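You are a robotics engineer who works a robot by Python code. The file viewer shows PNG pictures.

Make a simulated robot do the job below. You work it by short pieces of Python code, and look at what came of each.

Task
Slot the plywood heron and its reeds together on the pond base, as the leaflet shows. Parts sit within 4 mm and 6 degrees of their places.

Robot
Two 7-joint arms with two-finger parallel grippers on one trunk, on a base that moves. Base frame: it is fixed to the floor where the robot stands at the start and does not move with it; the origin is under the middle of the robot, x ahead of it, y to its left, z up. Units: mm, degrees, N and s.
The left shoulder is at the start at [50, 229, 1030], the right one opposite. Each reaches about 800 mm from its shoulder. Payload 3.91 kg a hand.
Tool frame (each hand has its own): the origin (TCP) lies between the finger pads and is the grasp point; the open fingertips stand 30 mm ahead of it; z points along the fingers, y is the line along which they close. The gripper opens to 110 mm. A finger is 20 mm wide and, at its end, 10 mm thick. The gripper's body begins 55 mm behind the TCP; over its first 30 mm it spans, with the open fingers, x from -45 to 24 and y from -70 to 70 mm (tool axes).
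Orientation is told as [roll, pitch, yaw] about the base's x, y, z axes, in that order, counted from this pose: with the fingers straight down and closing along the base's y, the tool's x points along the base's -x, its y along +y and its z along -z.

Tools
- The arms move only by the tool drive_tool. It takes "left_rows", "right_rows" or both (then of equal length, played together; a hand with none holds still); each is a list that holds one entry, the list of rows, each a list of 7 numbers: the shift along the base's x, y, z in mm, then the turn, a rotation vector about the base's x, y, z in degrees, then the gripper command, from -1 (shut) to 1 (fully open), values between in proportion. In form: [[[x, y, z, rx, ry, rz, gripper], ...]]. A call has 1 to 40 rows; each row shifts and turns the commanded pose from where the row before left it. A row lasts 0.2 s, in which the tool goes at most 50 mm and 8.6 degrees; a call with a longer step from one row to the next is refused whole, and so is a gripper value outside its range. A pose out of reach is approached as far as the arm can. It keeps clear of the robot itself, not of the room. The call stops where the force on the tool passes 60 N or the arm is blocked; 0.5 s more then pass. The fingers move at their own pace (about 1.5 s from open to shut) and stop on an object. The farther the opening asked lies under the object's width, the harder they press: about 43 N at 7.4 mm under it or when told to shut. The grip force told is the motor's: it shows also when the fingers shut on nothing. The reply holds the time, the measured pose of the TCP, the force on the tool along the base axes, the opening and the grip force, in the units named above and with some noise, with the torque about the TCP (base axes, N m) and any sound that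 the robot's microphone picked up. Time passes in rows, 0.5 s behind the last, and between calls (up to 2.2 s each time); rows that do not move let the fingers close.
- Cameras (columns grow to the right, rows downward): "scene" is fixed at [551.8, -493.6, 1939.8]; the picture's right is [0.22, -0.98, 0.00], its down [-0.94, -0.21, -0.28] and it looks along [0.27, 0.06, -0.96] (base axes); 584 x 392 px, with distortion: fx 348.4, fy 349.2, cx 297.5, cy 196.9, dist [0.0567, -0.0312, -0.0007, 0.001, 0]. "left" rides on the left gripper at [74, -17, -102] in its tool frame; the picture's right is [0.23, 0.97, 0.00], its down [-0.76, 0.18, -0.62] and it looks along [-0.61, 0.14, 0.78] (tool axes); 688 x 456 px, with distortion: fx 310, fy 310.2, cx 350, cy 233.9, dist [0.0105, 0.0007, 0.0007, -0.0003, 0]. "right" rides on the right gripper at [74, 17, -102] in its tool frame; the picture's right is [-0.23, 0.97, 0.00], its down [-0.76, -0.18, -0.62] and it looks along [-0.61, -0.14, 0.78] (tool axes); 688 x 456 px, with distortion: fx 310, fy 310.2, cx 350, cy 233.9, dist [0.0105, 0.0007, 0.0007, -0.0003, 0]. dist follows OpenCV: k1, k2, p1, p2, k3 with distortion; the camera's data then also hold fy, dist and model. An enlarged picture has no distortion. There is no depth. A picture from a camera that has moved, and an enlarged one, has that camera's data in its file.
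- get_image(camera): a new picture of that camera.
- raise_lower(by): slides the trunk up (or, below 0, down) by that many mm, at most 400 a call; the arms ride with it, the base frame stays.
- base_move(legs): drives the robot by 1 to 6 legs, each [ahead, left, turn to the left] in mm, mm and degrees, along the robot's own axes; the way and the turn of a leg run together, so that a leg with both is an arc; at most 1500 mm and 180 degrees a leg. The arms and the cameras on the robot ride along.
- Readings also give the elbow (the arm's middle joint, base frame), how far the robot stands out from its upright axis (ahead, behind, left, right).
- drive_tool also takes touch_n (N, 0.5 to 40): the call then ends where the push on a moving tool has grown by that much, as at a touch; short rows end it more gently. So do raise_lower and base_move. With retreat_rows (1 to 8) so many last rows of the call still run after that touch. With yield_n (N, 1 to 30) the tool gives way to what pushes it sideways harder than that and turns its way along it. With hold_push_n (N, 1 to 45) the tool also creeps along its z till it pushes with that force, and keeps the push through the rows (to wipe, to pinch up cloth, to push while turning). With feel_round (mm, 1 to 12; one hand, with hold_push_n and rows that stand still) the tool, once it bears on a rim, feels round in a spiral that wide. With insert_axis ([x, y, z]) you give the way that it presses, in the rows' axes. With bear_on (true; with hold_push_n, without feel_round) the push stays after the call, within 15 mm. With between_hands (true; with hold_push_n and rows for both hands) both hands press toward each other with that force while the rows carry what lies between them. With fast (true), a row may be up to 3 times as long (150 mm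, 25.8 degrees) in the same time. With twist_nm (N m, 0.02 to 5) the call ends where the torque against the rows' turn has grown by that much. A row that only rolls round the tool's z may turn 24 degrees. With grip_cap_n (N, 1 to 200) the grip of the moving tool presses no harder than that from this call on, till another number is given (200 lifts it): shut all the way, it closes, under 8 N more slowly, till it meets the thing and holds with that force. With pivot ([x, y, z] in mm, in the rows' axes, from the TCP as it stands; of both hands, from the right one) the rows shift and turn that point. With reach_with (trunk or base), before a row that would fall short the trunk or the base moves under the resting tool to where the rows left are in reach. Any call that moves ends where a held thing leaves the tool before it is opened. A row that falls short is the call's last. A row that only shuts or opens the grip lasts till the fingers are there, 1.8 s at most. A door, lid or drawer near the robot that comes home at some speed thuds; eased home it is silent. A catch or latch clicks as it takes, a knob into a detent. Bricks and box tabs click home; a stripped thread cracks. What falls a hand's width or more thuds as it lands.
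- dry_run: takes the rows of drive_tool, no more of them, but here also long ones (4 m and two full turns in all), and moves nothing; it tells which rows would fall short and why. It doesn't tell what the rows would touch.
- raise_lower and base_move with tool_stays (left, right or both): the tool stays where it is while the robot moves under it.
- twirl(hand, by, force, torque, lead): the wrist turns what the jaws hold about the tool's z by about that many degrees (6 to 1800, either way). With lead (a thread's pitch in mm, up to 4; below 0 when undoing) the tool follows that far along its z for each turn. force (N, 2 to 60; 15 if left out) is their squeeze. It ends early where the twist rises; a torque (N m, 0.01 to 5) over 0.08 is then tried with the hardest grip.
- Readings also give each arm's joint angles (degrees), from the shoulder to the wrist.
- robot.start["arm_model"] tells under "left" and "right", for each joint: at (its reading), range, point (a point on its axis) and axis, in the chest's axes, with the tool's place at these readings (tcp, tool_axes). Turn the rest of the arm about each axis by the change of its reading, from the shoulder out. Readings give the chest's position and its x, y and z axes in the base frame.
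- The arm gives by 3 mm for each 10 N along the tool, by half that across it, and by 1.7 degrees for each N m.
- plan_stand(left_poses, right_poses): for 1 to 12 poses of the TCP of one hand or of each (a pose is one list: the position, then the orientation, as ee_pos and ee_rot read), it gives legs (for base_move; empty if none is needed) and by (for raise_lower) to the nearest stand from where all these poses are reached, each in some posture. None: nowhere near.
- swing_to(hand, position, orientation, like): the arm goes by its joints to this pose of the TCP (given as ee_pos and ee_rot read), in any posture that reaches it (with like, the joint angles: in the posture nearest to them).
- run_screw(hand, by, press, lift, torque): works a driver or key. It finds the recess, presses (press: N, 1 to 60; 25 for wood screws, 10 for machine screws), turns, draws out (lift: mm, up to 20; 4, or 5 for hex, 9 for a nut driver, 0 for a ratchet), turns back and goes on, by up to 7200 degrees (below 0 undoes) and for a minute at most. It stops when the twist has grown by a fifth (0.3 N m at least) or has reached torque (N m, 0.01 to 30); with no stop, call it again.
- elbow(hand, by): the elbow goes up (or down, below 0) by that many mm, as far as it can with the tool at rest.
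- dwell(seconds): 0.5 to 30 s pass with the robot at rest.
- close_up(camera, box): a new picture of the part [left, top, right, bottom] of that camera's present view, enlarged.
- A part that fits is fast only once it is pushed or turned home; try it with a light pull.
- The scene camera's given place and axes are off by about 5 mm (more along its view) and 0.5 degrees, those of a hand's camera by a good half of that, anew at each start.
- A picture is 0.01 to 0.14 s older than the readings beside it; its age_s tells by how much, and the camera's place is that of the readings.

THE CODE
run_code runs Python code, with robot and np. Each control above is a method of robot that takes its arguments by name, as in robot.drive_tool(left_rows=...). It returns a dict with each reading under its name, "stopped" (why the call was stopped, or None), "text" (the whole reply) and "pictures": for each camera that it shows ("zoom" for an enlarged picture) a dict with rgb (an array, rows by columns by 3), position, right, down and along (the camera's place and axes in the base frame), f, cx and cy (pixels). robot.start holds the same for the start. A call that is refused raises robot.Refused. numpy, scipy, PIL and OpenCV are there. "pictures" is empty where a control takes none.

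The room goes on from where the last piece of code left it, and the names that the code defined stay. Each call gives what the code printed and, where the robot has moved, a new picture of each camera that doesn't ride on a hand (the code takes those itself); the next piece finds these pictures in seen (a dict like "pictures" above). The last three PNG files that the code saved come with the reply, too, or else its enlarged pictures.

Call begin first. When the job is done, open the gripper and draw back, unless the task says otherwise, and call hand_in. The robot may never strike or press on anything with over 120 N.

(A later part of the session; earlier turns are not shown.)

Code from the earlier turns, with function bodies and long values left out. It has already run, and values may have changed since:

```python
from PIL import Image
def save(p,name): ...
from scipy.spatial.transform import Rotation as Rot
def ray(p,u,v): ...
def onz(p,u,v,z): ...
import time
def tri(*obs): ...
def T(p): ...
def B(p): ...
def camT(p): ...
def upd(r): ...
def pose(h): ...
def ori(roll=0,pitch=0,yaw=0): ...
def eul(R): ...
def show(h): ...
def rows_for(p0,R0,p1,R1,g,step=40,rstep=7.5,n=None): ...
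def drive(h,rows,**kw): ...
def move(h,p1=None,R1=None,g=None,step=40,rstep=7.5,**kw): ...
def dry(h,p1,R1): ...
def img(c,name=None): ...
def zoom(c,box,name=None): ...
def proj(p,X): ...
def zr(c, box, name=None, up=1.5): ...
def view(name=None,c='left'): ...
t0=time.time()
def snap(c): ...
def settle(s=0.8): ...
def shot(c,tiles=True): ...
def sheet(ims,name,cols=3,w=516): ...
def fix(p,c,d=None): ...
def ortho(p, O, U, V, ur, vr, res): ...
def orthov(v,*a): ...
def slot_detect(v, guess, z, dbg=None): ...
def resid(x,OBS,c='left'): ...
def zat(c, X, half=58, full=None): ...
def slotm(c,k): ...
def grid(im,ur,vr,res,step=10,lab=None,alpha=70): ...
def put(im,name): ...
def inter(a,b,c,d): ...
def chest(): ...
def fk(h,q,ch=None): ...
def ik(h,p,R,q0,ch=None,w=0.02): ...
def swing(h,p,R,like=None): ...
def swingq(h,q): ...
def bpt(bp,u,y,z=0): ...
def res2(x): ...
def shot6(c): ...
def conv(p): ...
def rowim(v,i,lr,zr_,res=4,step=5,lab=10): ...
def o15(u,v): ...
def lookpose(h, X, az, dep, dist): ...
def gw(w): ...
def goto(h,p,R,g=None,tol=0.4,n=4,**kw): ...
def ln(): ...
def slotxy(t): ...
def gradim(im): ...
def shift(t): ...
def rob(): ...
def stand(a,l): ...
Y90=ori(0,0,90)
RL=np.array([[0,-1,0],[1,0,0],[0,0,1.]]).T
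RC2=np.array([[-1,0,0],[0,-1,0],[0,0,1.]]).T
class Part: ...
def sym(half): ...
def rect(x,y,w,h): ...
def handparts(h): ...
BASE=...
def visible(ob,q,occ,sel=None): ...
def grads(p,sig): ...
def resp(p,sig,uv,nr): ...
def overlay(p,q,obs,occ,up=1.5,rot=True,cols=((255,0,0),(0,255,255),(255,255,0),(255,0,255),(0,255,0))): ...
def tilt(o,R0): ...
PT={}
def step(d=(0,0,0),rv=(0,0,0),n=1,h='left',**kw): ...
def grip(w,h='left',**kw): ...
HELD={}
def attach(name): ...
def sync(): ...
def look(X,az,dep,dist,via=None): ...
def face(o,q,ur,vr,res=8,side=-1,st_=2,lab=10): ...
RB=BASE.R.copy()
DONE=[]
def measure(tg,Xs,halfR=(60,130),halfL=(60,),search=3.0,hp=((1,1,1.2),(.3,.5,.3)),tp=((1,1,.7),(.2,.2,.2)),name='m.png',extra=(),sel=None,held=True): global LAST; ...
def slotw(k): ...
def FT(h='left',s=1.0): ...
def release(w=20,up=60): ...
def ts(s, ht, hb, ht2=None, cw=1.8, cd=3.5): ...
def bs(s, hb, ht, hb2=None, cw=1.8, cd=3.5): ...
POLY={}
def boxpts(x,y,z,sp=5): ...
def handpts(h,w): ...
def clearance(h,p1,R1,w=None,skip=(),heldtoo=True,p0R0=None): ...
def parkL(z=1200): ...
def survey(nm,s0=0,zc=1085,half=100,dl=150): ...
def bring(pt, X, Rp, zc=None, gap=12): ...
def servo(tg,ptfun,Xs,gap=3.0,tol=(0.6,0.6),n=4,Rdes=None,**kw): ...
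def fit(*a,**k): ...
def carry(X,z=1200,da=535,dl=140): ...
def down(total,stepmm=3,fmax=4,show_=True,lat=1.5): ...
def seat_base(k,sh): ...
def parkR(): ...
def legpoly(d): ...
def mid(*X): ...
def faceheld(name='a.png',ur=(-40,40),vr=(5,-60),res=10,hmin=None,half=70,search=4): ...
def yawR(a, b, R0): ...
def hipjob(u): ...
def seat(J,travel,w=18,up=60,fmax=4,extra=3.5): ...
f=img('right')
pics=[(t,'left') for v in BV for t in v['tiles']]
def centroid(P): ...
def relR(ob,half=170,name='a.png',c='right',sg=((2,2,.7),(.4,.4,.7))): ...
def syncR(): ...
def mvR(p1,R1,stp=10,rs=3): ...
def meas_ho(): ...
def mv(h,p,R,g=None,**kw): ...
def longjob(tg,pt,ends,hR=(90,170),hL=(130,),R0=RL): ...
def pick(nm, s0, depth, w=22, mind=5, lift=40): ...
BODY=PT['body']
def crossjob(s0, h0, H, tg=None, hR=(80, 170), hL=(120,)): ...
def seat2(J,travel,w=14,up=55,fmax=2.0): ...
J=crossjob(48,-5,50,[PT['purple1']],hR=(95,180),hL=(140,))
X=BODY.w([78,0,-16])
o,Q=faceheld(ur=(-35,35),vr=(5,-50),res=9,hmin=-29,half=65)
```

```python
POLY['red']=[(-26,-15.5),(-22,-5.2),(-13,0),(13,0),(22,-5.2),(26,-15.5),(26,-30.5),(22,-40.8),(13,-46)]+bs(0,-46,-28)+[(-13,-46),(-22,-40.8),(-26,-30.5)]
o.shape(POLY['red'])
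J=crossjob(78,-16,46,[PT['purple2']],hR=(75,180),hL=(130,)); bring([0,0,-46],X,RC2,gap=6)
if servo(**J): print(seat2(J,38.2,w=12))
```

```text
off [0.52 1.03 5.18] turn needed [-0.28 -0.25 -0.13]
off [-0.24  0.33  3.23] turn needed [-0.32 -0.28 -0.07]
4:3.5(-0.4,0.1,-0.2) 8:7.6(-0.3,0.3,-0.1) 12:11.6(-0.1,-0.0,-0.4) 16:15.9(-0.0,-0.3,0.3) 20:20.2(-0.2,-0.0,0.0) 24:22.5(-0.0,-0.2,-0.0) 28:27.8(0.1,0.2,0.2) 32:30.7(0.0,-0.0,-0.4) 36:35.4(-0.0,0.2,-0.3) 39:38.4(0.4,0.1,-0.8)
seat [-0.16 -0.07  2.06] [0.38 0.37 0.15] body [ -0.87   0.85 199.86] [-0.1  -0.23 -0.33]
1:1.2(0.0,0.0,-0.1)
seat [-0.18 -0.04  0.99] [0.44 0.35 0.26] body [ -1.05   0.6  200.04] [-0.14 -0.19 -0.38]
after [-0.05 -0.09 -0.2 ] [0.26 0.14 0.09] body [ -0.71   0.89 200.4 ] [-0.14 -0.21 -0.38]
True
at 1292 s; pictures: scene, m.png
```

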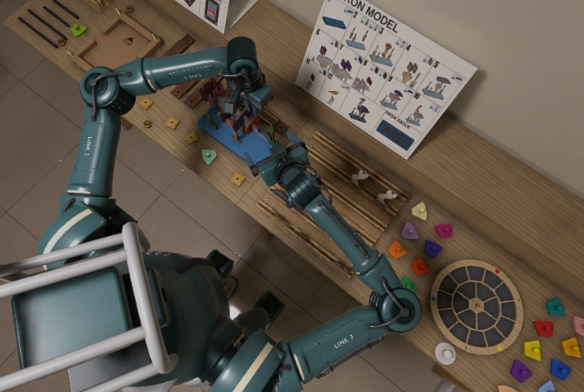

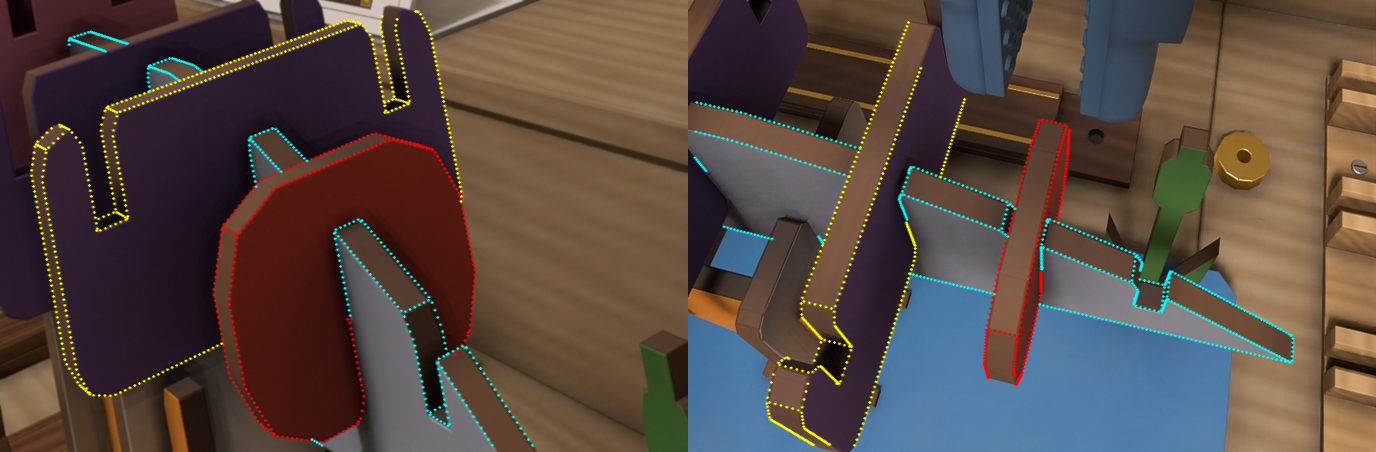

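```python
parkR(); parkL(); survey('black',half=75)
assert pick('black',-16,16.5,mind=3); print(HELD['p'])
X=BODY.w([106,0,-29.5]); carry(X,da=520,dl=190); bring([0,0,-37],X,RC2,gap=18)
look(X+[0,0,20],62,16,280)
o,Q=faceheld(ur=(-30,30),vr=(5,-42),res=10,hmin=-21,half=60)
```

```text
stand [ 468.45 -258.41   -0.44] None
black [ 863.9  -115.03  892.27] [-0.47 -0.48 -0.01]
at [ 0.21 -1.32 -0.23]
gripped 4.9 [2.49 0.43 0.23]
lifted 4.8 [-0.02 -0.02 -0.16]
[14.64  0.   16.44]
stand [486.27 -39.89  -0.44] None
viewer [ 943.89   23.52 1146.9 ] elbow [ 817.37 -404.24 1185.8 ]
fit [('right', 'black', 64, 85, 0.06), ('left', 'black', 83, 84, 0.04)] cam [ 0.21  0.33  0.03 -0.01  0.02  0.01 -0.49 -0.23 -0.12  0.04 -0.07 -0.04]
[16.14  0.15 15.58]
at 1340 s; pictures: scene, p.png, a.png
```

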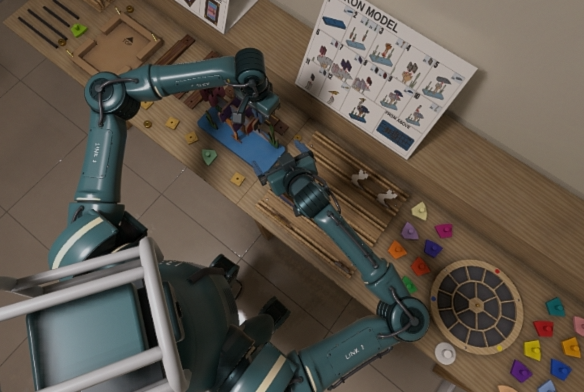

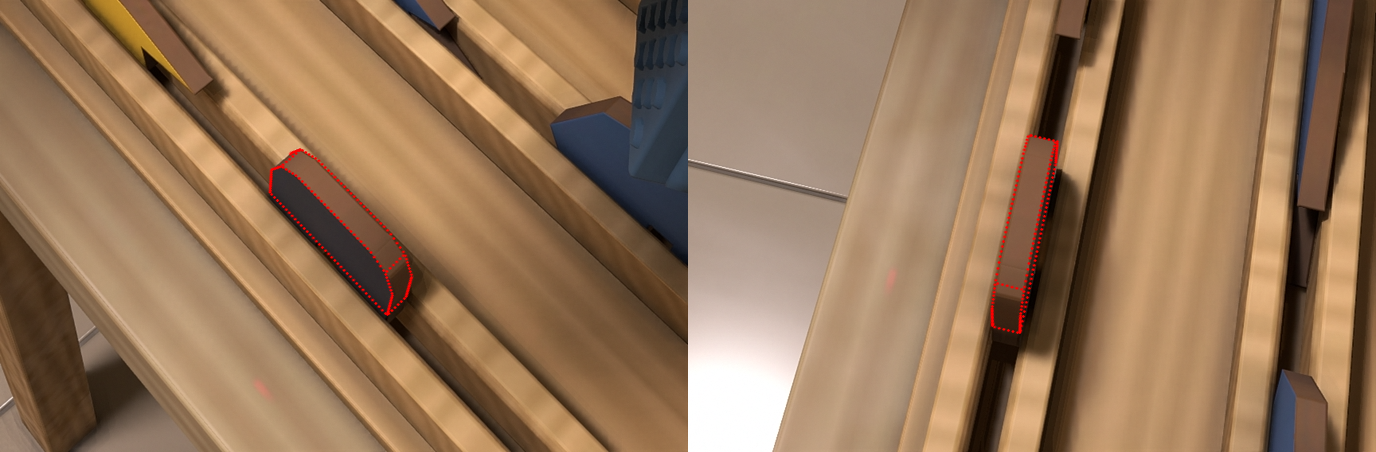

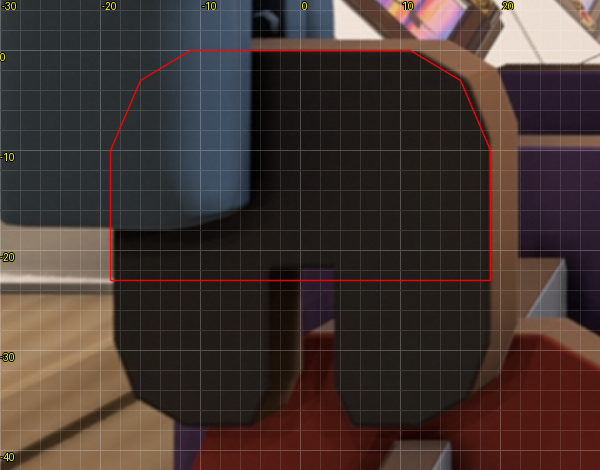

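```python
POLY['black']=[(-19,-8.7),(-16.7,-2.7),(-11,0),(11,0),(16.7,-2.7),(19,-8.7),(19,-29),(16.7,-35),(11,-37.8)]+bs(0,-37.8,-21.9)+[(-11,-37.8),(-16.7,-35),(-19,-29)]
o.shape(POLY['black'])
J=crossjob(106,-29.5,37.8,[PT['red']],hR=(70,180),hL=(130,)); bring([0,0,-37.8],X,RC2,gap=6)
assert servo(**J)
assert seat2(J,32.6,w=12,up=70)
parkR(); parkL(); survey('wing1',s0=24,half=130)
```

```text
off [ 1.25 -0.62  7.54] turn needed [-0.46  0.21 -0.53]
off [0.57 0.4  2.92] turn needed [-0.55  0.14  0.09]
4:5.7(-0.1,-0.1,-0.0) 8:8.9(-0.1,0.1,0.0) 12:11.4(0.0,0.4,0.2) 16:16.3(0.4,-0.1,-0.1) 20:20.0(0.1,0.1,0.2) 24:24.6(-0.3,-0.2,0.5) 28:28.1(0.0,-0.5,1.1) 32:32.0(0.4,-0.3,-0.4) 33:32.5(-0.1,0.0,-0.3)
seat [ 0.16 -0.02  2.79] [ 0.71 -0.1  -0.44] body [ -0.46   0.97 199.41] [-0.25 -0.22  0.03]
2:3.6(-0.3,0.5,-0.2)
seat [-0.2  -0.07 -0.2 ] [ 0.55 -0.18 -0.28] body [ -0.05   0.41 199.18] [-0.13 -0.18 -0.09]
after [-0.26 -0.27 -0.41] [ 0.37  0.01 -0.13] body [ -0.44   0.92 199.12] [-0.32 -0.2  -0.13]
stand [ 474.16 -153.29   -0.44] None
wing1 [924.3   22.27 904.78] [-0.98  0.01 -0.06]
at 1383 s; pictures: scene, m.png, p.png
```

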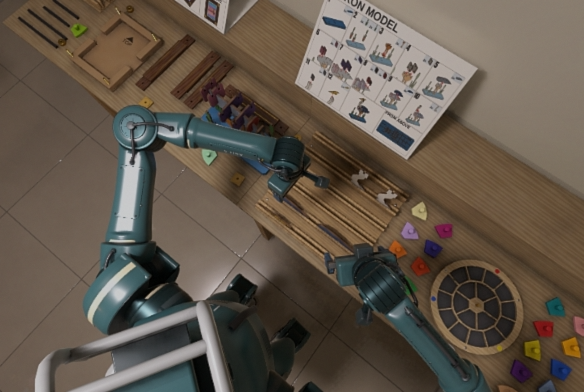

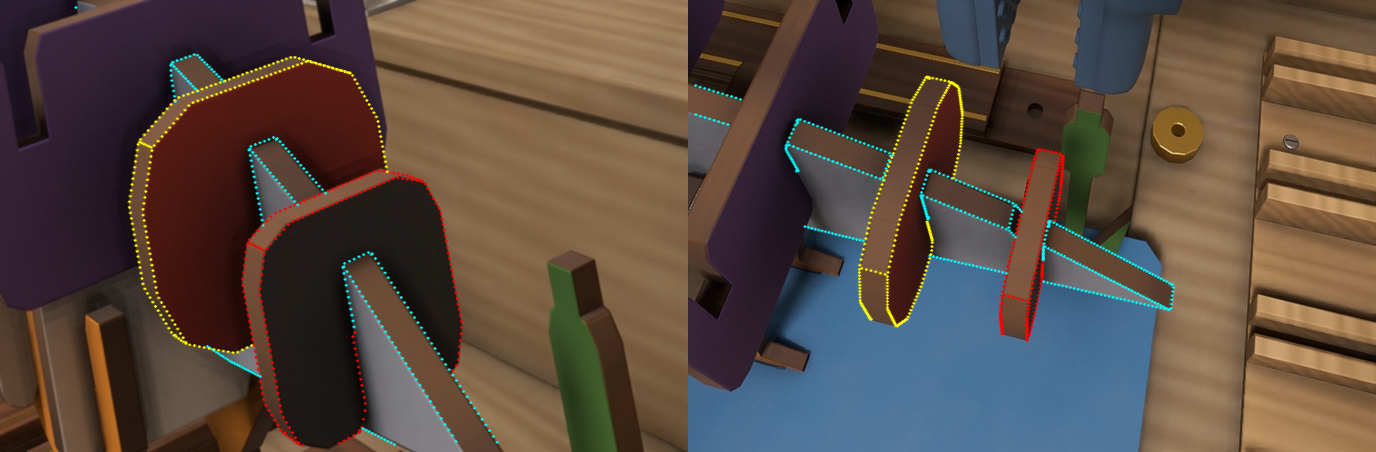

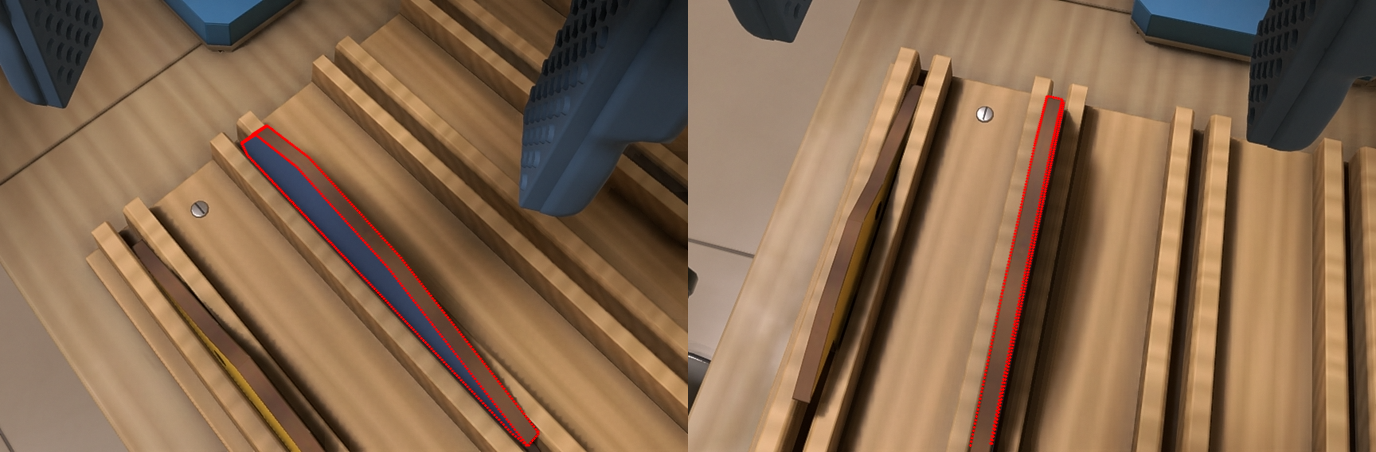

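```python
assert pick('wing1',27,27,mind=3); print(HELD['p'])
PU=[PT['purple1'],PT['purple2']]
def wends(y): return lambda:[p.w([-y,0,0]) for p in PU]
X=mid(*wends(34)()); print(X); carry(X,da=540,dl=160); bring([24,0,-50],X,RL,gap=18)
look(X+[0,-10,25],15,14,300)
def faceheld2(ur,vr,hmin,res=6,half=135):
    o=sync(); f=img('right'); c=o.w([(ur[0]+ur[1])/2,0,(vr[0]+vr[1])/2]); t=zat('right',c,half,f); tl=zat('left',c,170)
    Q=fit([(t,'right'),(tl,'left')],[o],[o]+handparts('left'),[((1,1,1.5),(.6,.4,.3))],search=4,sel=lambda X:X[:,2]>o.P[2]+hmin,verbose=True); attach(o.name); print(HELD['p'],tilt(o,RL),eul(pose('left')[1]))
    put(face(o,Q[0],ur,vr,res,-1),'a.png'); return o,Q
o,Q=faceheld2((-42,135),(5,-56),-31,8)
```

```text
at [0.95 0.56 0.26]
gripped 4.5 [ 0.29  0.02 -0.19]
lifted 4.5 [-0.2   0.15 -0.27]
[-26.89   0.     5.22]
[1041.17  233.61 1080.07]
stand [501.42  82.11  -0.54] None
viewer [ 882.71  175.62 1184.7 ] elbow [ 842.15 -155.53 1303.1 ]
fit [('right', 'wing1', 208, 255, 0.15), ('left', 'wing1', 107, 107, 0.05)] cam [-0.12 -0.1   0.16  0.   -0.01 -0.   -0.27  0.1   0.03 -0.02 -0.04 -0.03]
[-27.5    0.53   4.4 ] [0.32 0.31 0.15] [ 0.1  -0.9  90.06]
at 1411 s; pictures: scene, a.png
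```

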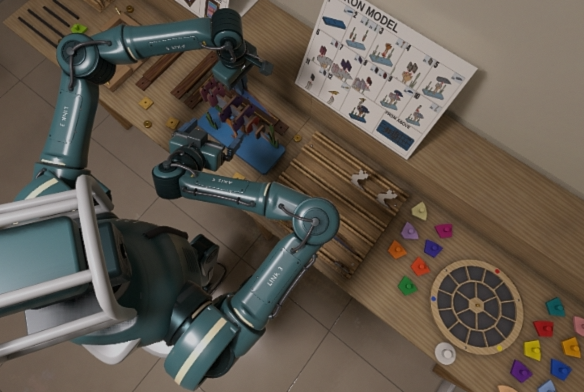

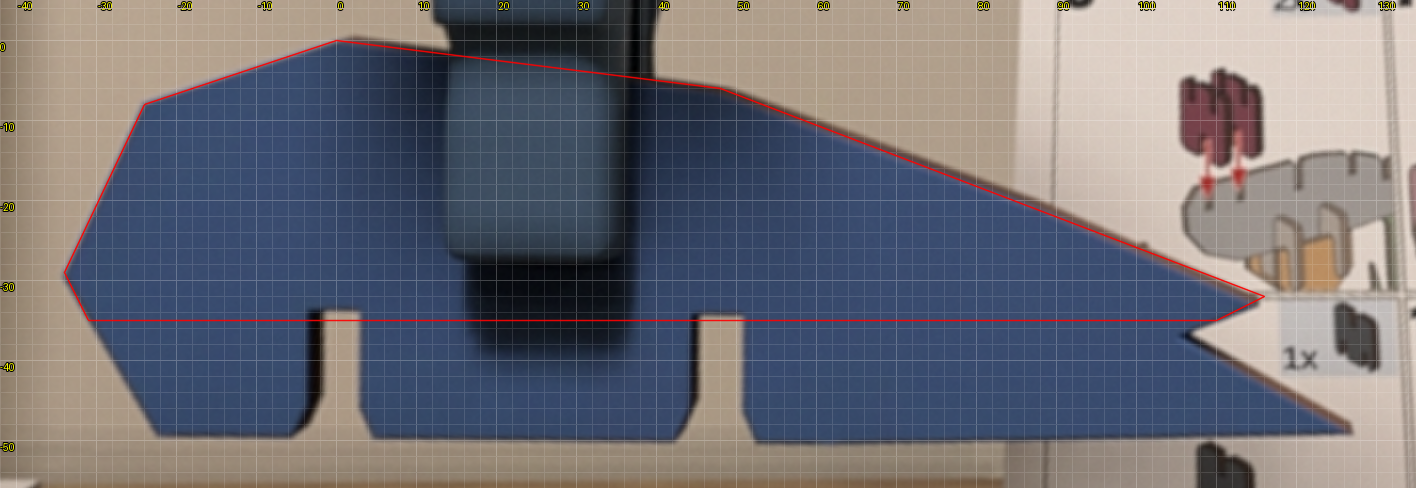

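```python
px=np.array([(65,273),(145,104),(338,40),(724,90),(1259,303),(1184,335),(1353,433),(850,443),(157,435)],float)
q_=np.stack([px[:,0]/8-42,5-px[:,1]/8],1)-[23.65,-34.1]; an=np.radians(0.72)
q_=q_@np.array([[np.cos(an),np.sin(an)],[-np.sin(an),np.cos(an)]])*1.003+[24,-34]; print(q_.round(1).tolist())
q_=[tuple(x) for x in q_]
POLY['wing']=q_[:7]+[(q_[7][0],-50)]+bs(48,-50,-34)+bs(0,-50,-34)+[(q_[8][0],-50)]
for k in('wing1','wing2'): PT[k].shape(POLY['wing'])
HELD['R']=Y90.T@RL; HELD['p'][1]=0
J=longjob(PU,[24,0,-50],wends(34),hR=(95,170),hL=(150,)); bring([24,0,-50],X,RL,gap=7)
look(X+[0,0,10],15,22,300)
print(servo(**J),[x for x in wends(34)()])
```

```text
[[-33.8, -29.7], [-24.0, -8.4], [0.1, -0.1], [48.6, -5.8], [116.0, -31.6], [106.6, -35.7], [128.0, -47.8], [64.9, -49.8], [-22.0, -49.9]]
viewer [ 896.35  187.52 1190.3 ] elbow [ 843.96 -148.06 1304.2 ]
off [-0.29 -0.1   6.69] turn needed [-0.3  -0.1  -0.23]
off [-0.27 -0.24  3.06] turn needed [-0.3  -0.07 -0.23]
True [array([1041.46,  257.31, 1080.02]), array([1041.28,  210.01, 1080.09])]
at 1416 s; pictures: scene, m.png
```

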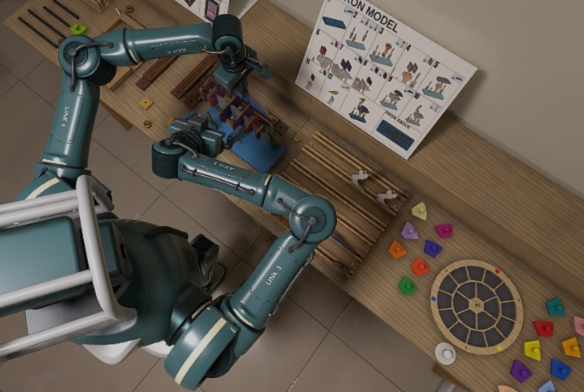

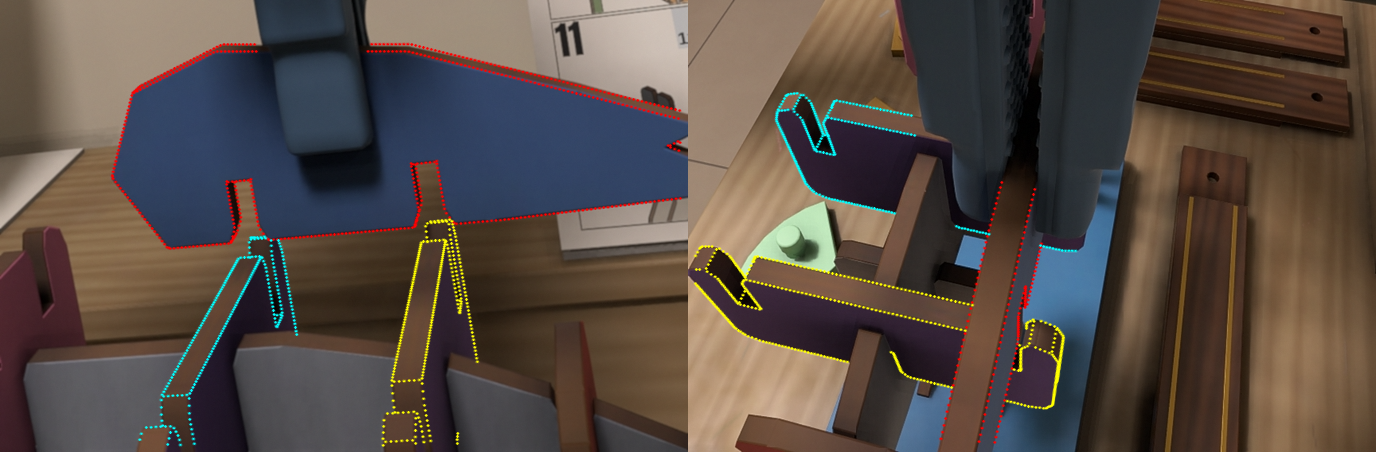

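```python
assert seat2(J,36,w=16,up=60)
Image.open('m.png').save('m1.png')
parkR(); parkL(); survey('wing2',s0=24,half=130)
assert pick('wing2',27,27,mind=3); HELD['R']=Y90.T@RL
X=mid(*wends(-34)()); carry(X,da=510,dl=160); bring([24,0,-50],X,RL,gap=8)
look(X+[0,0,10],15,20,280)
J=longjob(PU,[24,0,-50],wends(-34),hR=(100,170),hL=(150,)); print(servo(search=4,**J),wends(-34)())
```

```text
4:3.4(0.2,-0.1,-0.1) 8:8.2(-0.2,0.1,0.0) 12:12.3(0.2,0.1,-0.2) 16:15.7(0.0,-0.2,-0.3) 20:19.4(0.2,-0.1,-0.6) 24:24.3(0.1,0.2,-0.0) 28:28.7(0.1,0.0,-0.3) 32:30.8(-0.1,-0.3,-0.2) 36:35.9(0.1,-0.1,0.2) 37:35.9(0.4,-0.1,-0.1)
seat [ 0.08 -0.07  2.52] [0.28 0.11 0.15] body [ -0.44   0.92 199.12] [-0.32 -0.2  -0.13]
2:2.5(-0.2,0.2,-0.2)
seat [ 0.04 -0.05  0.49] [0.31 0.16 0.16] body [ -0.44   0.92 199.12] [-0.32 -0.2  -0.13]
after [-0.76  0.1  -1.53] [ 0.58  0.57 -0.09] body [ -0.44   0.92 199.12] [-0.32 -0.2  -0.13]
Traceback (most recent call last):
  File "code104", line 2, in <module>
    assert seat2(J,36,w=16,up=60)
           ~~~~~^^^^^^^^^^^^^^^^^
AssertionError
at 1440 s; pictures: scene, m.png
```

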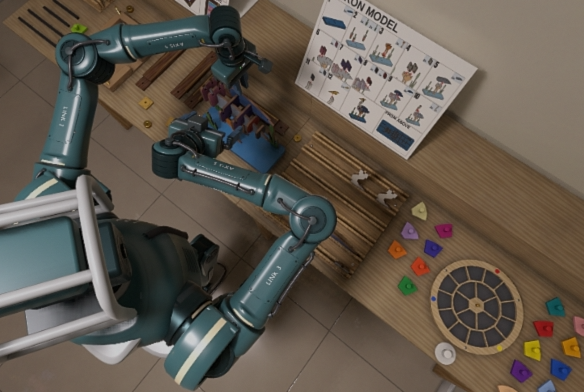

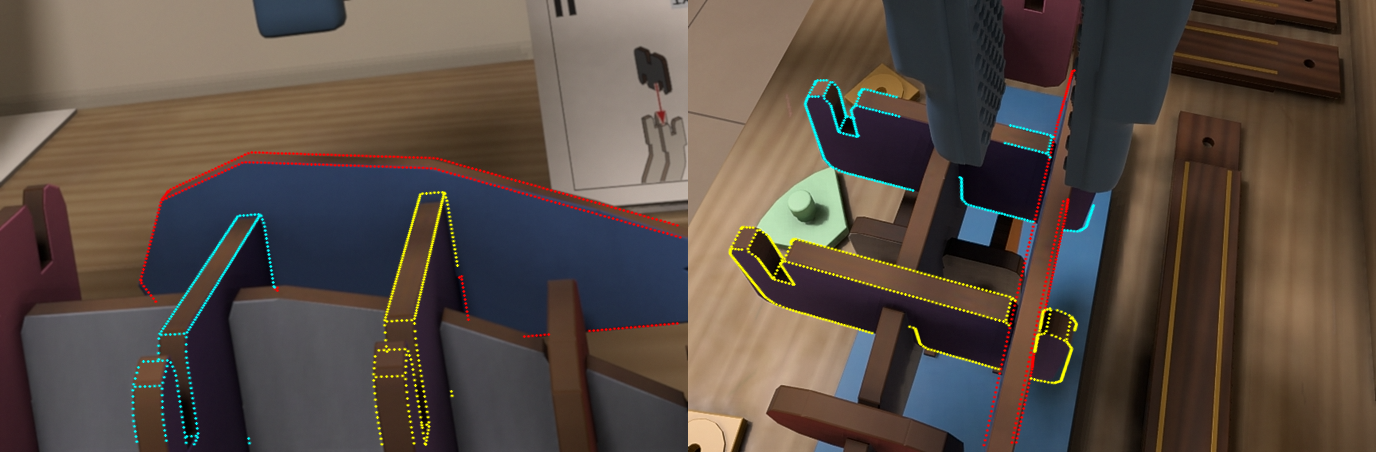

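```python
class Group:
    def __init__(s,name,parts,pivot):
        s.name=name; s.parts=parts; s._P=np.array(pivot,float); s._R=np.eye(3); s.rel=[(p.P-s._P,p.R.copy()) for p in parts]
        s.pts=np.vstack([p.w(p.pts[::2])-s._P for p in parts]); s.dirs=np.vstack([p.dirs[::2]@p.R.T for p in parts])
    def _u(s):
        for p,(d,R) in zip(s.parts,s.rel): p.P=s._P+s._R@d; p.R=s._R@R
    P=property(lambda s:s._P,lambda s,v:(setattr(s,'_P',v),s._u())[0]); R=property(lambda s:s._R,lambda s,v:(setattr(s,'_R',v),s._u())[0])
    def w(s,x): return s._P+np.array(x,float)@s._R.T
    def blocks(s,o,X): return np.zeros(len(X),bool)
IDEAL={'reedA':(-118,28,149.6,RL),'reedB':(-92,-30,99.6,RL),'reedC':(112,42,149.6,RL),'leg1':(0,18,139.1,RL),'leg2':(0,-18,139.1,RL),'hip1':(-20,0,159.1,RC2),'hip2':(20,0,159.1,RC2),'body':(0,0,199.1,RL),'pink1':(-80,0,221.1,RC2),'pink2':(-52,0,221.1,RC2),'purple1':(0,0,205.1,RC2),'purple2':(48,0,205.1,RC2),'red':(78,0,190.9,RC2),'black':(106,0,174.8,RC2),'wing1':(0,34,219.1,RL),'wing2':(0,-34,219.1,RL)}
def ideal(k):
    u,y,z,R=IDEAL[k]; return BASE.w([u,-z,y]),BASE.R@RB.T@R
def report(keys=None):
    for k in keys or [o.name for o in DONE]:
        P,R=ideal(k); o=PT[k]; c=np.array([(o.lo[0]+o.hi[0])/2,0,(o.lo[1]+o.hi[1])/2]); dv=np.linalg.norm(o.w(o.pts)-(P+o.pts@R.T),axis=1)
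        print('%-8s'%k,'centre off',(o.w(c)-(P+R@c)).round(1),'turn',tilt(o,R).round(1),'worst point %.1f'%dv.max())
def whole(pics,reset=True,search=8,name='a.png',indiv=True):
    up=[o for o in DONE if not o.name.startswith(('reed','leg'))]
    if reset:
        for o in DONE: o.P,o.R=ideal(o.name)
    g=Group('top',up,BASE.P+[0,0,190]); occ=DONE+[BASE]+OCC
    Q=fit(pics,[g,BASE],occ,[((3,3,1),(1.5,1.5,1.5)),((1,1,.7),(.1,.1,.2))],search=search)
    d=g.P-BASE.P-[0,0,190]; print('top group',d,Rot.from_matrix(g.R).as_rotvec(degrees=True))
    for o in DONE:
        if o.name.startswith('reed'): o.P,o.R=ideal(o.name)
        if o.name.startswith('leg'):
            P,R=ideal(o.name); r_=Rot.from_rotvec([-d[1]/190,d[0]/190,0]).as_matrix(); f=P-[0,0,139.1]; o.P=f+r_@[0,0,139.1]; o.R=r_@R
    if indiv: Q=fit(pics,DONE+[BASE],occ,[((.6,.6,.5),(.6,.6,.6))]*len(DONE)+[((.5,.5,.4),(.1,.1,.1))],search=0)
    return Q
grip(110); mv('left',[1000,235,1200],Y90)
look(BASE.P+[0,-10,130],30,15,380); OCC=handparts('left')+handparts('right')
f=img('right'); pics=[(zat('right',BASE.P+[0,l_,z_],110,f),'right') for l_,z_ in((30,170),(-60,170),(0,40))]
f=img('left'); pics+=[(zat('left',BASE.P+[0,0,190],170,f),'left')]
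t0=time.time(); Q=whole(pics); print(time.time()-t0); report()
sheet([overlay(p,q,DONE+[BASE],DONE+[BASE]+OCC,1) for (p,c),q in zip(pics,Q)],'a.png',2,688)
```

```text
Traceback (most recent call last):
  File "code105", line 32, in <module>
    look(BASE.P+[0,-10,130],30,15,380); OCC=handparts('left')+handparts('right')
    ~~~~^^^^^^^^^^^^^^^^^^^^^^^^^^^^^^
  File "code45", line 3, in look
    p,R=lookpose('right',X,az,dep,dist); mv('right',p,R); settle(0.6); print('viewer',pose('right')[0],'elbow',T(st['right_elbow']))
                                         ~~^^^^^^^^^^^^^
  File "code89", line 4, in mv
    r=_mv(h,p,R,g,**kw)
  File "code53", line 52, in mv
    if 'every row' not in d: raise RuntimeError(d)
                             ^^^^^^^^^^^^^^^^^^^^^
RuntimeError: right hand would fall short: row 3 (row 3: joint 4 at its end (1 is at the shoulder); short by 9.0 mm and 1.0 degrees; the last pose is in reach with the trunk moved by -100.0 mm; with reach_with the robot looks for a place from which the rows are in reach)
at 1443 s; pictures: scene
```

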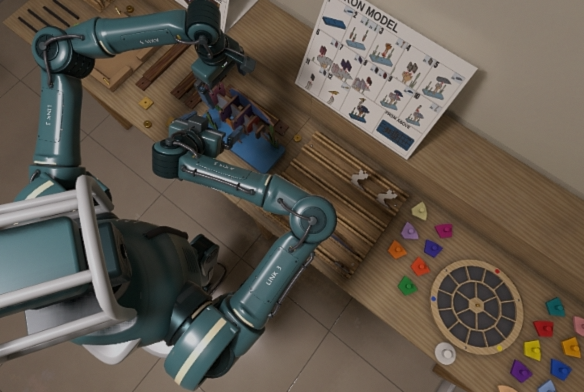

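```python
look(BASE.P+[0,-10,130],48,18,370); OCC=handparts('left')+handparts('right')
f=img('right'); pics=[(zat('right',BASE.P+[0,l_,z_],100,f),'right') for l_,z_ in((30,180),(-60,170),(0,40))]
f=img('left'); pics+=[(zat('left',BASE.P+[0,0,190],170,f),'left')]
t0=time.time(); Q=whole(pics); print(time.time()-t0); report()
sheet([overlay(p,q,DONE+[BASE],DONE+[BASE]+OCC,1) for (p,c),q in zip(pics,Q)],'a.png',2,688)
```

```text
viewer [ 863.6    74.84 1117.  ] elbow [ 786.84 -346.98 1227.1 ]
top group [2.85 0.47 0.03] [-0.08  2.17 -0.42]
53.17614388465881
reedA    centre off [ 0.1  0.2 -0.7] turn [ 0.1 -0.   0.6] worst point 0.9
reedC    centre off [-0.5 -0.7 -0.4] turn [-0.2  0.2  0.5] worst point 1.3
reedB    centre off [0.4 0.5 0. ] turn [ 0.2 -0.2  0.3] worst point 1.0
leg1     centre off [ 0.5  0.2 -0.1] turn [-0.2  0.1 -0.3] worst point 0.9
leg2     centre off [0.1 0.1 0.2] turn [-0.2  0.1 -0.4] worst point 0.6
hip1     centre off [ 0.5  0.6 -0.2] turn [-0.7  1.3  0. ] worst point 1.7
hip2     centre off [ 0.4  0.7 -0. ] turn [-0.2  0.2 -0.4] worst point 1.1
body     centre off [1.2 0.7 0.1] turn [-0.5  3.  -0.2] worst point 3.6
pink1    centre off [3.4 0.9 0. ] turn [ 0.2  2.6 -0.3] worst point 5.0
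pink2    centre off [2.8 0.9 0.1] turn [ 0.1  2.9 -0.6] worst point 4.7
purple1  centre off [ 2.5  0.7 -0.2] turn [ 0.1  4.7 -0.2] worst point 5.8
purple2  centre off [2.3 0.6 0.3] turn [ 0.3  4.2 -0.4] worst point 5.5
red      centre off [1.1 0.8 0. ] turn [0.4 2.7 0. ] worst point 2.3
black    centre off [-0.4  0.2  0.2] turn [ 0.2  2.6 -0. ] worst point 1.5
wing1    centre off [ 2.2 -1.6 -1.1] turn [-1.6  1.9 -0.2] worst point 4.5
at 1445 s; pictures: scene, a.png
```

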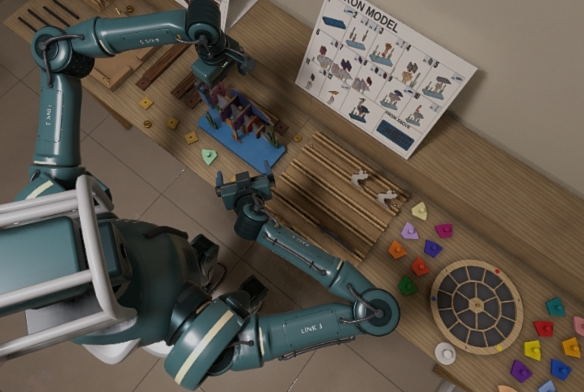

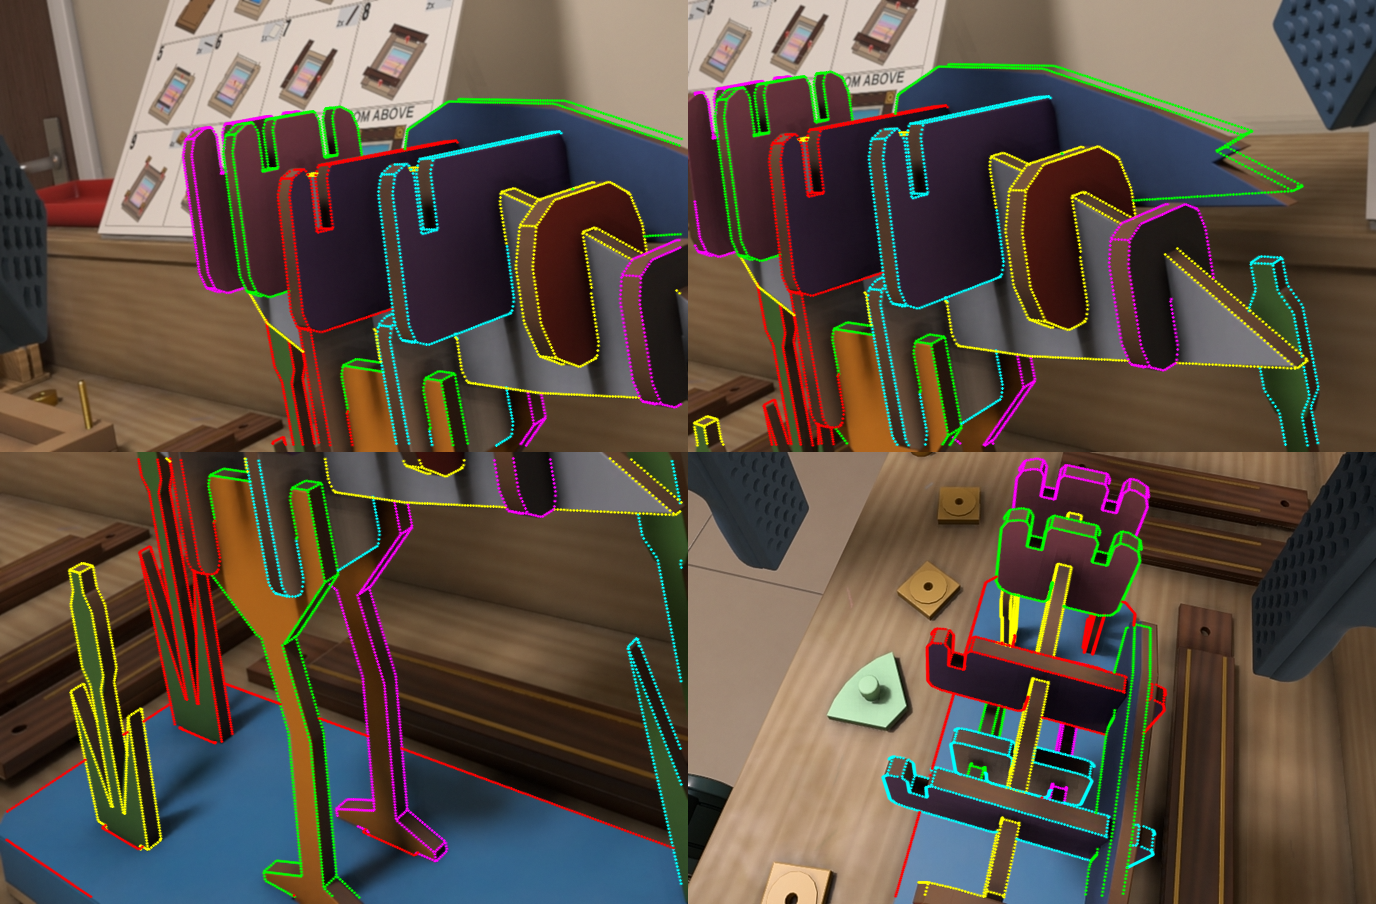

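```python
w1=PT['wing1']; Rr=PU[0].R@RC2.T; w1.R=Rr@RL; w1.P=PU[0].w([-34,0,14])
parkR(); parkL(); survey('wing2',s0=24,half=130)
assert pick('wing2',27,27,mind=3); HELD['R']=Y90.T@RL
X=mid(*wends(-34)()); carry(X,da=510,dl=160); bring([24,0,-50],X,RL,gap=8)
look(X+[0,0,10],15,20,280)
J=longjob(PU,[24,0,-50],wends(-34),hR=(100,170),hL=(150,)); print(servo(search=4,**J),wends(-34)(),[tilt(p,RC2) for p in PU],BASE.P)
```

```text
stand [ 470.61 -327.71   -0.54] None
wing2 [ 925.27 -163.13  904.4 ] [-0.4   0.04 -0.03]
at [-0.61 -2.16 -0.86]
gripped 4.8 [2.27 0.12 0.22]
lifted 4.8 [-0.17  0.17 -0.3 ]
stand [466.89  77.12  -0.04] None
viewer [ 849.68  190.31 1181.1 ] elbow [ 785.19 -142.31 1358.8 ]
off [-1.92 -0.98  8.83] turn needed [ 0.45  0.21 -0.62]
off [0.11 0.41 2.76] turn needed [ 0.5   0.15 -0.12]
True [array([ 977.94,  258.52, 1082.59]), array([ 977.56,  210.54, 1082.64])] [array([ 0.08,  4.8 , -0.23]), array([ 0.19,  4.47, -0.45])] [1008.17  257.54  874.48]
at 1487 s; pictures: scene, p.png, m.png
```

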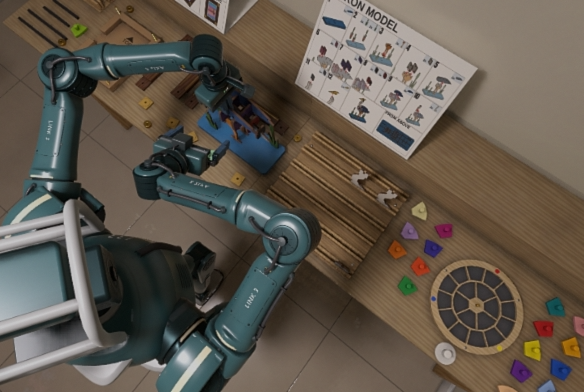

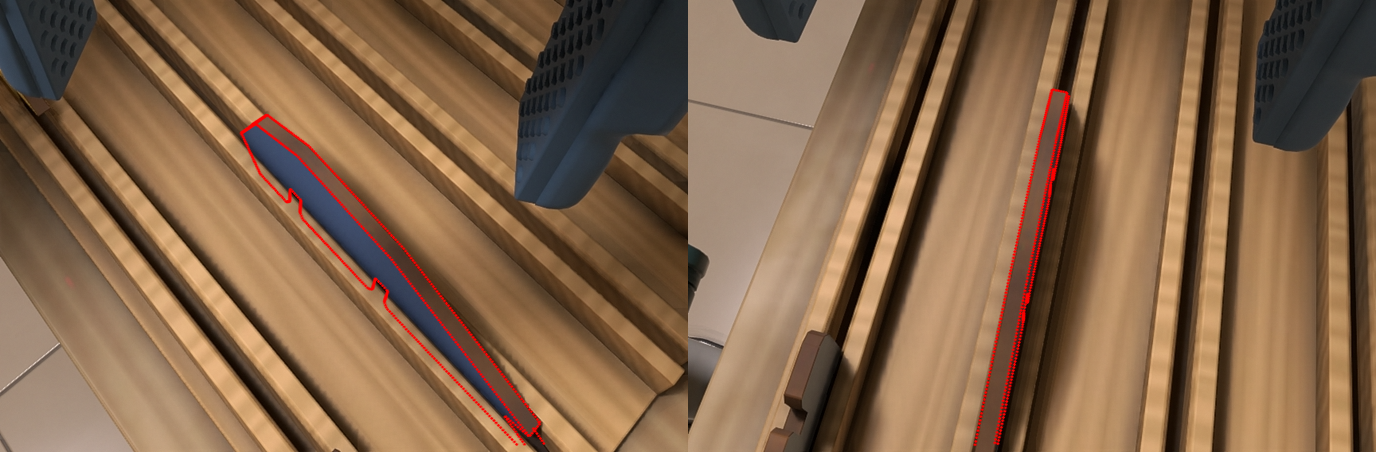

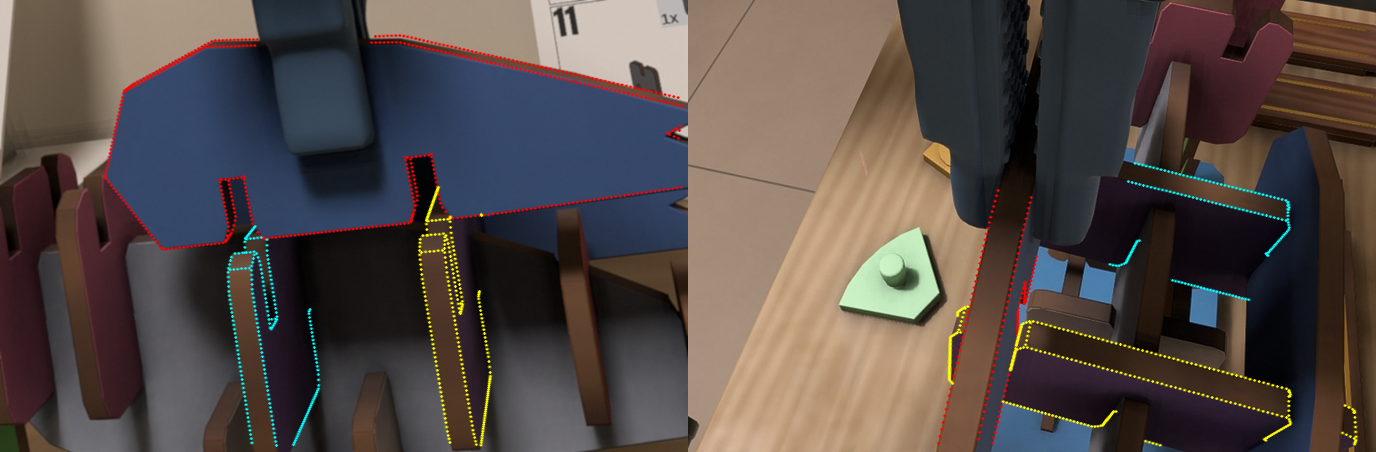

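```python
ok=down(2.8+21,4,2.0)
if ok:
    for i in range(4):
        r=step((-0.9,-0.15,-3.8),n=4,touch_n=3); F,M=FT(s=0.6); print(pose('left')[0],F)
        if r['stopped'] or np.abs(F).max()>2: break
for o in DONE: 
    if not o.name.startswith('reed'): o.P,o.R=ideal(o.name)
o=measure(PU+[BODY,PT['wing1']],[X-[0,0,15],X-[0,0,15]],halfR=(100,190),halfL=(170,),tp=((1.5,1,1),(.5,1.5,.5)),search=4); attach(o.name)
a,b=J['ptfun'](o); print(a-b+[0,0,36]); report(['wing2','wing1','purple1','purple2','body'])
```

```text
4:3.4(-0.3,0.2,0.1) 8:7.1(-0.1,-0.3,-0.1) 12:12.3(-0.2,-0.0,-0.4) 16:14.9(0.1,-0.1,0.0) 20:20.0(-0.2,0.2,0.0) 24:23.7(-0.2,-0.2,-0.2)
[ 977.4  229.5 1111. ] [-0.06  0.18 -0.01]
[ 977.58  229.36 1108.6 ] [-0.04  0.42  0.03]
[ 976.48  228.63 1104.7 ] [-0.2   0.35 -0.01]
[ 975.08  229.74 1100.8 ] [ 0.08  0.04 -0.06]
[-0.27  0.26  2.69]
wing2    centre off [-0.4  1.3  4.3] turn [-0.6 -0.1 -0.4] worst point 5.3
wing1    centre off [-0.4 -0.4 -0.6] turn [ 0.2  1.7 -0.1] worst point 1.5
purple1  centre off [-0.6  0.4  0.3] turn [-0.1  1.9 -0.5] worst point 2.3
purple2  centre off [-0.8  0.4  0.3] turn [ 0.   1.9 -0.6] worst point 2.5
body     centre off [-1.1  0.2  0.7] turn [-0.1  0.  -0.3] worst point 1.9
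at 1504 s; pictures: scene, m.png
```

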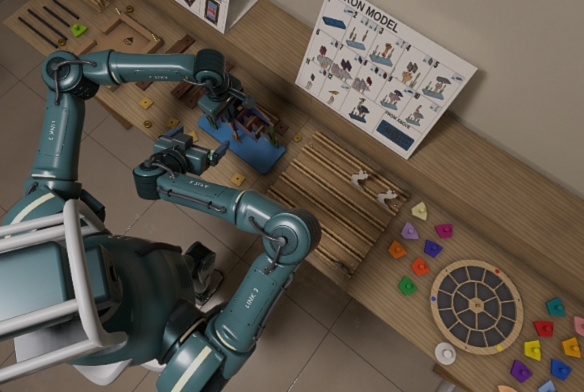

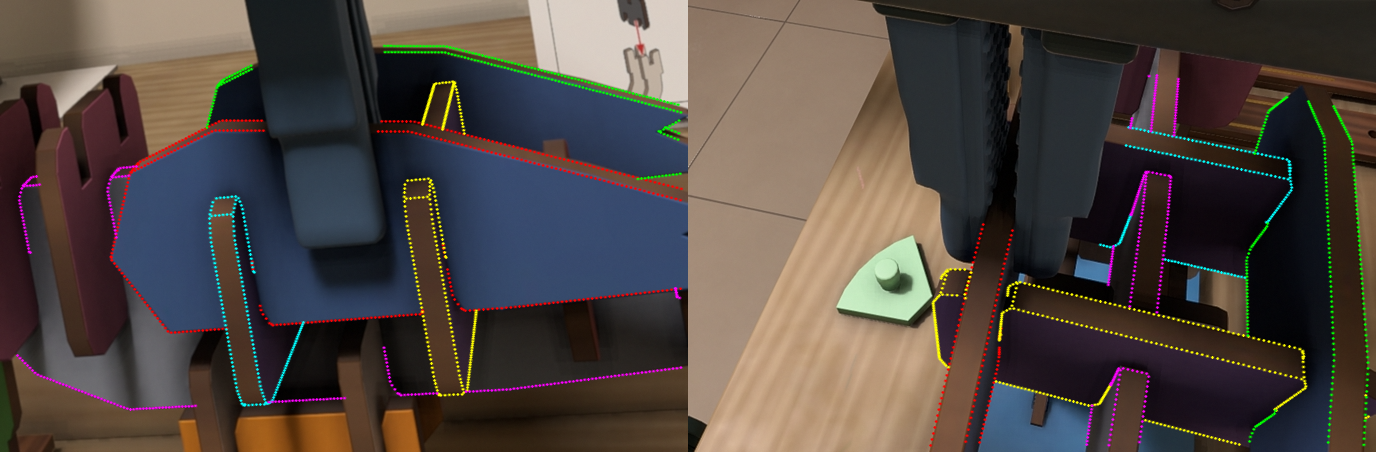

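```python
r=step((0.3,-0.6,-3.4),n=4,touch_n=2.5); print(FT()[0])
o=measure(PU+[BODY,PT['wing1']],[X-[0,0,15],X-[0,0,15]],halfR=(100,190),halfL=(170,),tp=((1,1,1),(.5,1,.5)),search=2); attach(o.name)
a,b=J['ptfun'](o); print(a-b+[0,0,36]); report(['wing2','wing1','purple1','purple2','body'])
release(16,60)
def wholeview(zl=1200,zs=((30,180),(-60,170),(0,40)),lk=None,hl=170,**kw):
    global OCC
    grip(110); mv('left',[1000,235,zl],Y90)
    look(*(lk or (BASE.P+[0,-10,130],48,18,370))); OCC=handparts('left')+handparts('right')
    f=img('right'); pics=[(zat('right',BASE.P+[0,l_,z_],100,f),'right') for l_,z_ in zs]
    f=img('left'); pics+=[(zat('left',BASE.P+[0,0,190],hl,f),'left')]
    Q=whole(pics,**kw); report()
    sheet([overlay(p,q,DONE+[BASE],DONE+[BASE]+OCC,1) for (p,c),q in zip(pics,Q)],'a.png',2,688)
wholeview(search=4)
```

```text
[0.24 0.15 0.29]
[ 0.22 -0.05  0.2 ]
wing2    centre off [0.2 0.1 0.3] turn [-0.5 -0.2 -0.3] worst point 1.0
wing1    centre off [-0.1  0.2 -0. ] turn [ 0.3  1.6 -0. ] worst point 1.0
purple1  centre off [0.3 0.2 0.1] turn [ 0.1 -0.6  0.5] worst point 1.0
purple2  centre off [ 0.4  0.3 -0.1] turn [-0.   0.1  0.5] worst point 0.8
body     centre off [0.4 0.3 0.2] turn [-0.1 -0.  -0.3] worst point 1.1
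viewer [ 861.64   78.56 1116.1 ] elbow [ 753.1  -337.15 1281.7 ]
top group [ 0.08 -0.07  0.75] [-0.05  0.14 -0.33]
reedA    centre off [ 0.4  0.1 -1.3] turn [0.1 0.  0.4] worst point 1.4
reedC    centre off [-0.4 -0.9  0.1] turn [-0.3  0.4  0.6] worst point 1.7
reedB    centre off [0.4 0.5 0.3] turn [ 0.2 -0.   0.2] worst point 0.9
leg1     centre off [ 0.8  0.3 -1.3] turn [ 0.5 -0.5 -0.2] worst point 2.2
leg2     centre off [ 0.3  0.4 -1.4] turn [ 0.3 -0.4 -0.1] worst point 1.9
hip1     centre off [ 0.2 -0.1  0.9] turn [ 0.3  0.6 -0.3] worst point 1.3
hip2     centre off [0.1 0.2 0.6] turn [ 0.1 -0.1 -0.6] worst point 0.8
body     centre off [-0.3 -0.2  0.6] turn [-0.5 -0.  -0.5] worst point 2.2
pink1    centre off [ 0.7 -0.   0.5] turn [-0.1  0.1 -0.1] worst point 1.0
pink2    centre off [0.2 0.  0.6] turn [ 0.2  0.1 -0. ] worst point 0.8
purple1  centre off [-0.1  0.   0.6] turn [0.1 0.2 0.5] worst point 0.9
purple2  centre off [-0.3  0.   0.6] turn [0.3 0.  0.3] worst point 0.8
red      centre off [-0.8  0.2  0.8] turn [0.1 0.1 0.1] worst point 1.2
black    centre off [-1.6 -0.2  0.9] turn [-0.2  0.3  0.1] worst point 2.0
wing1    centre off [-0.3 -0.1  0.6] turn [-0.1 -0.1 -0. ] worst point 0.8
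wing2    centre off [-0.6 -0.2  0.9] turn [ 0.   0.  -0.5] worst point 1.6
at 1516 s; pictures: scene, m.png, a.png
```

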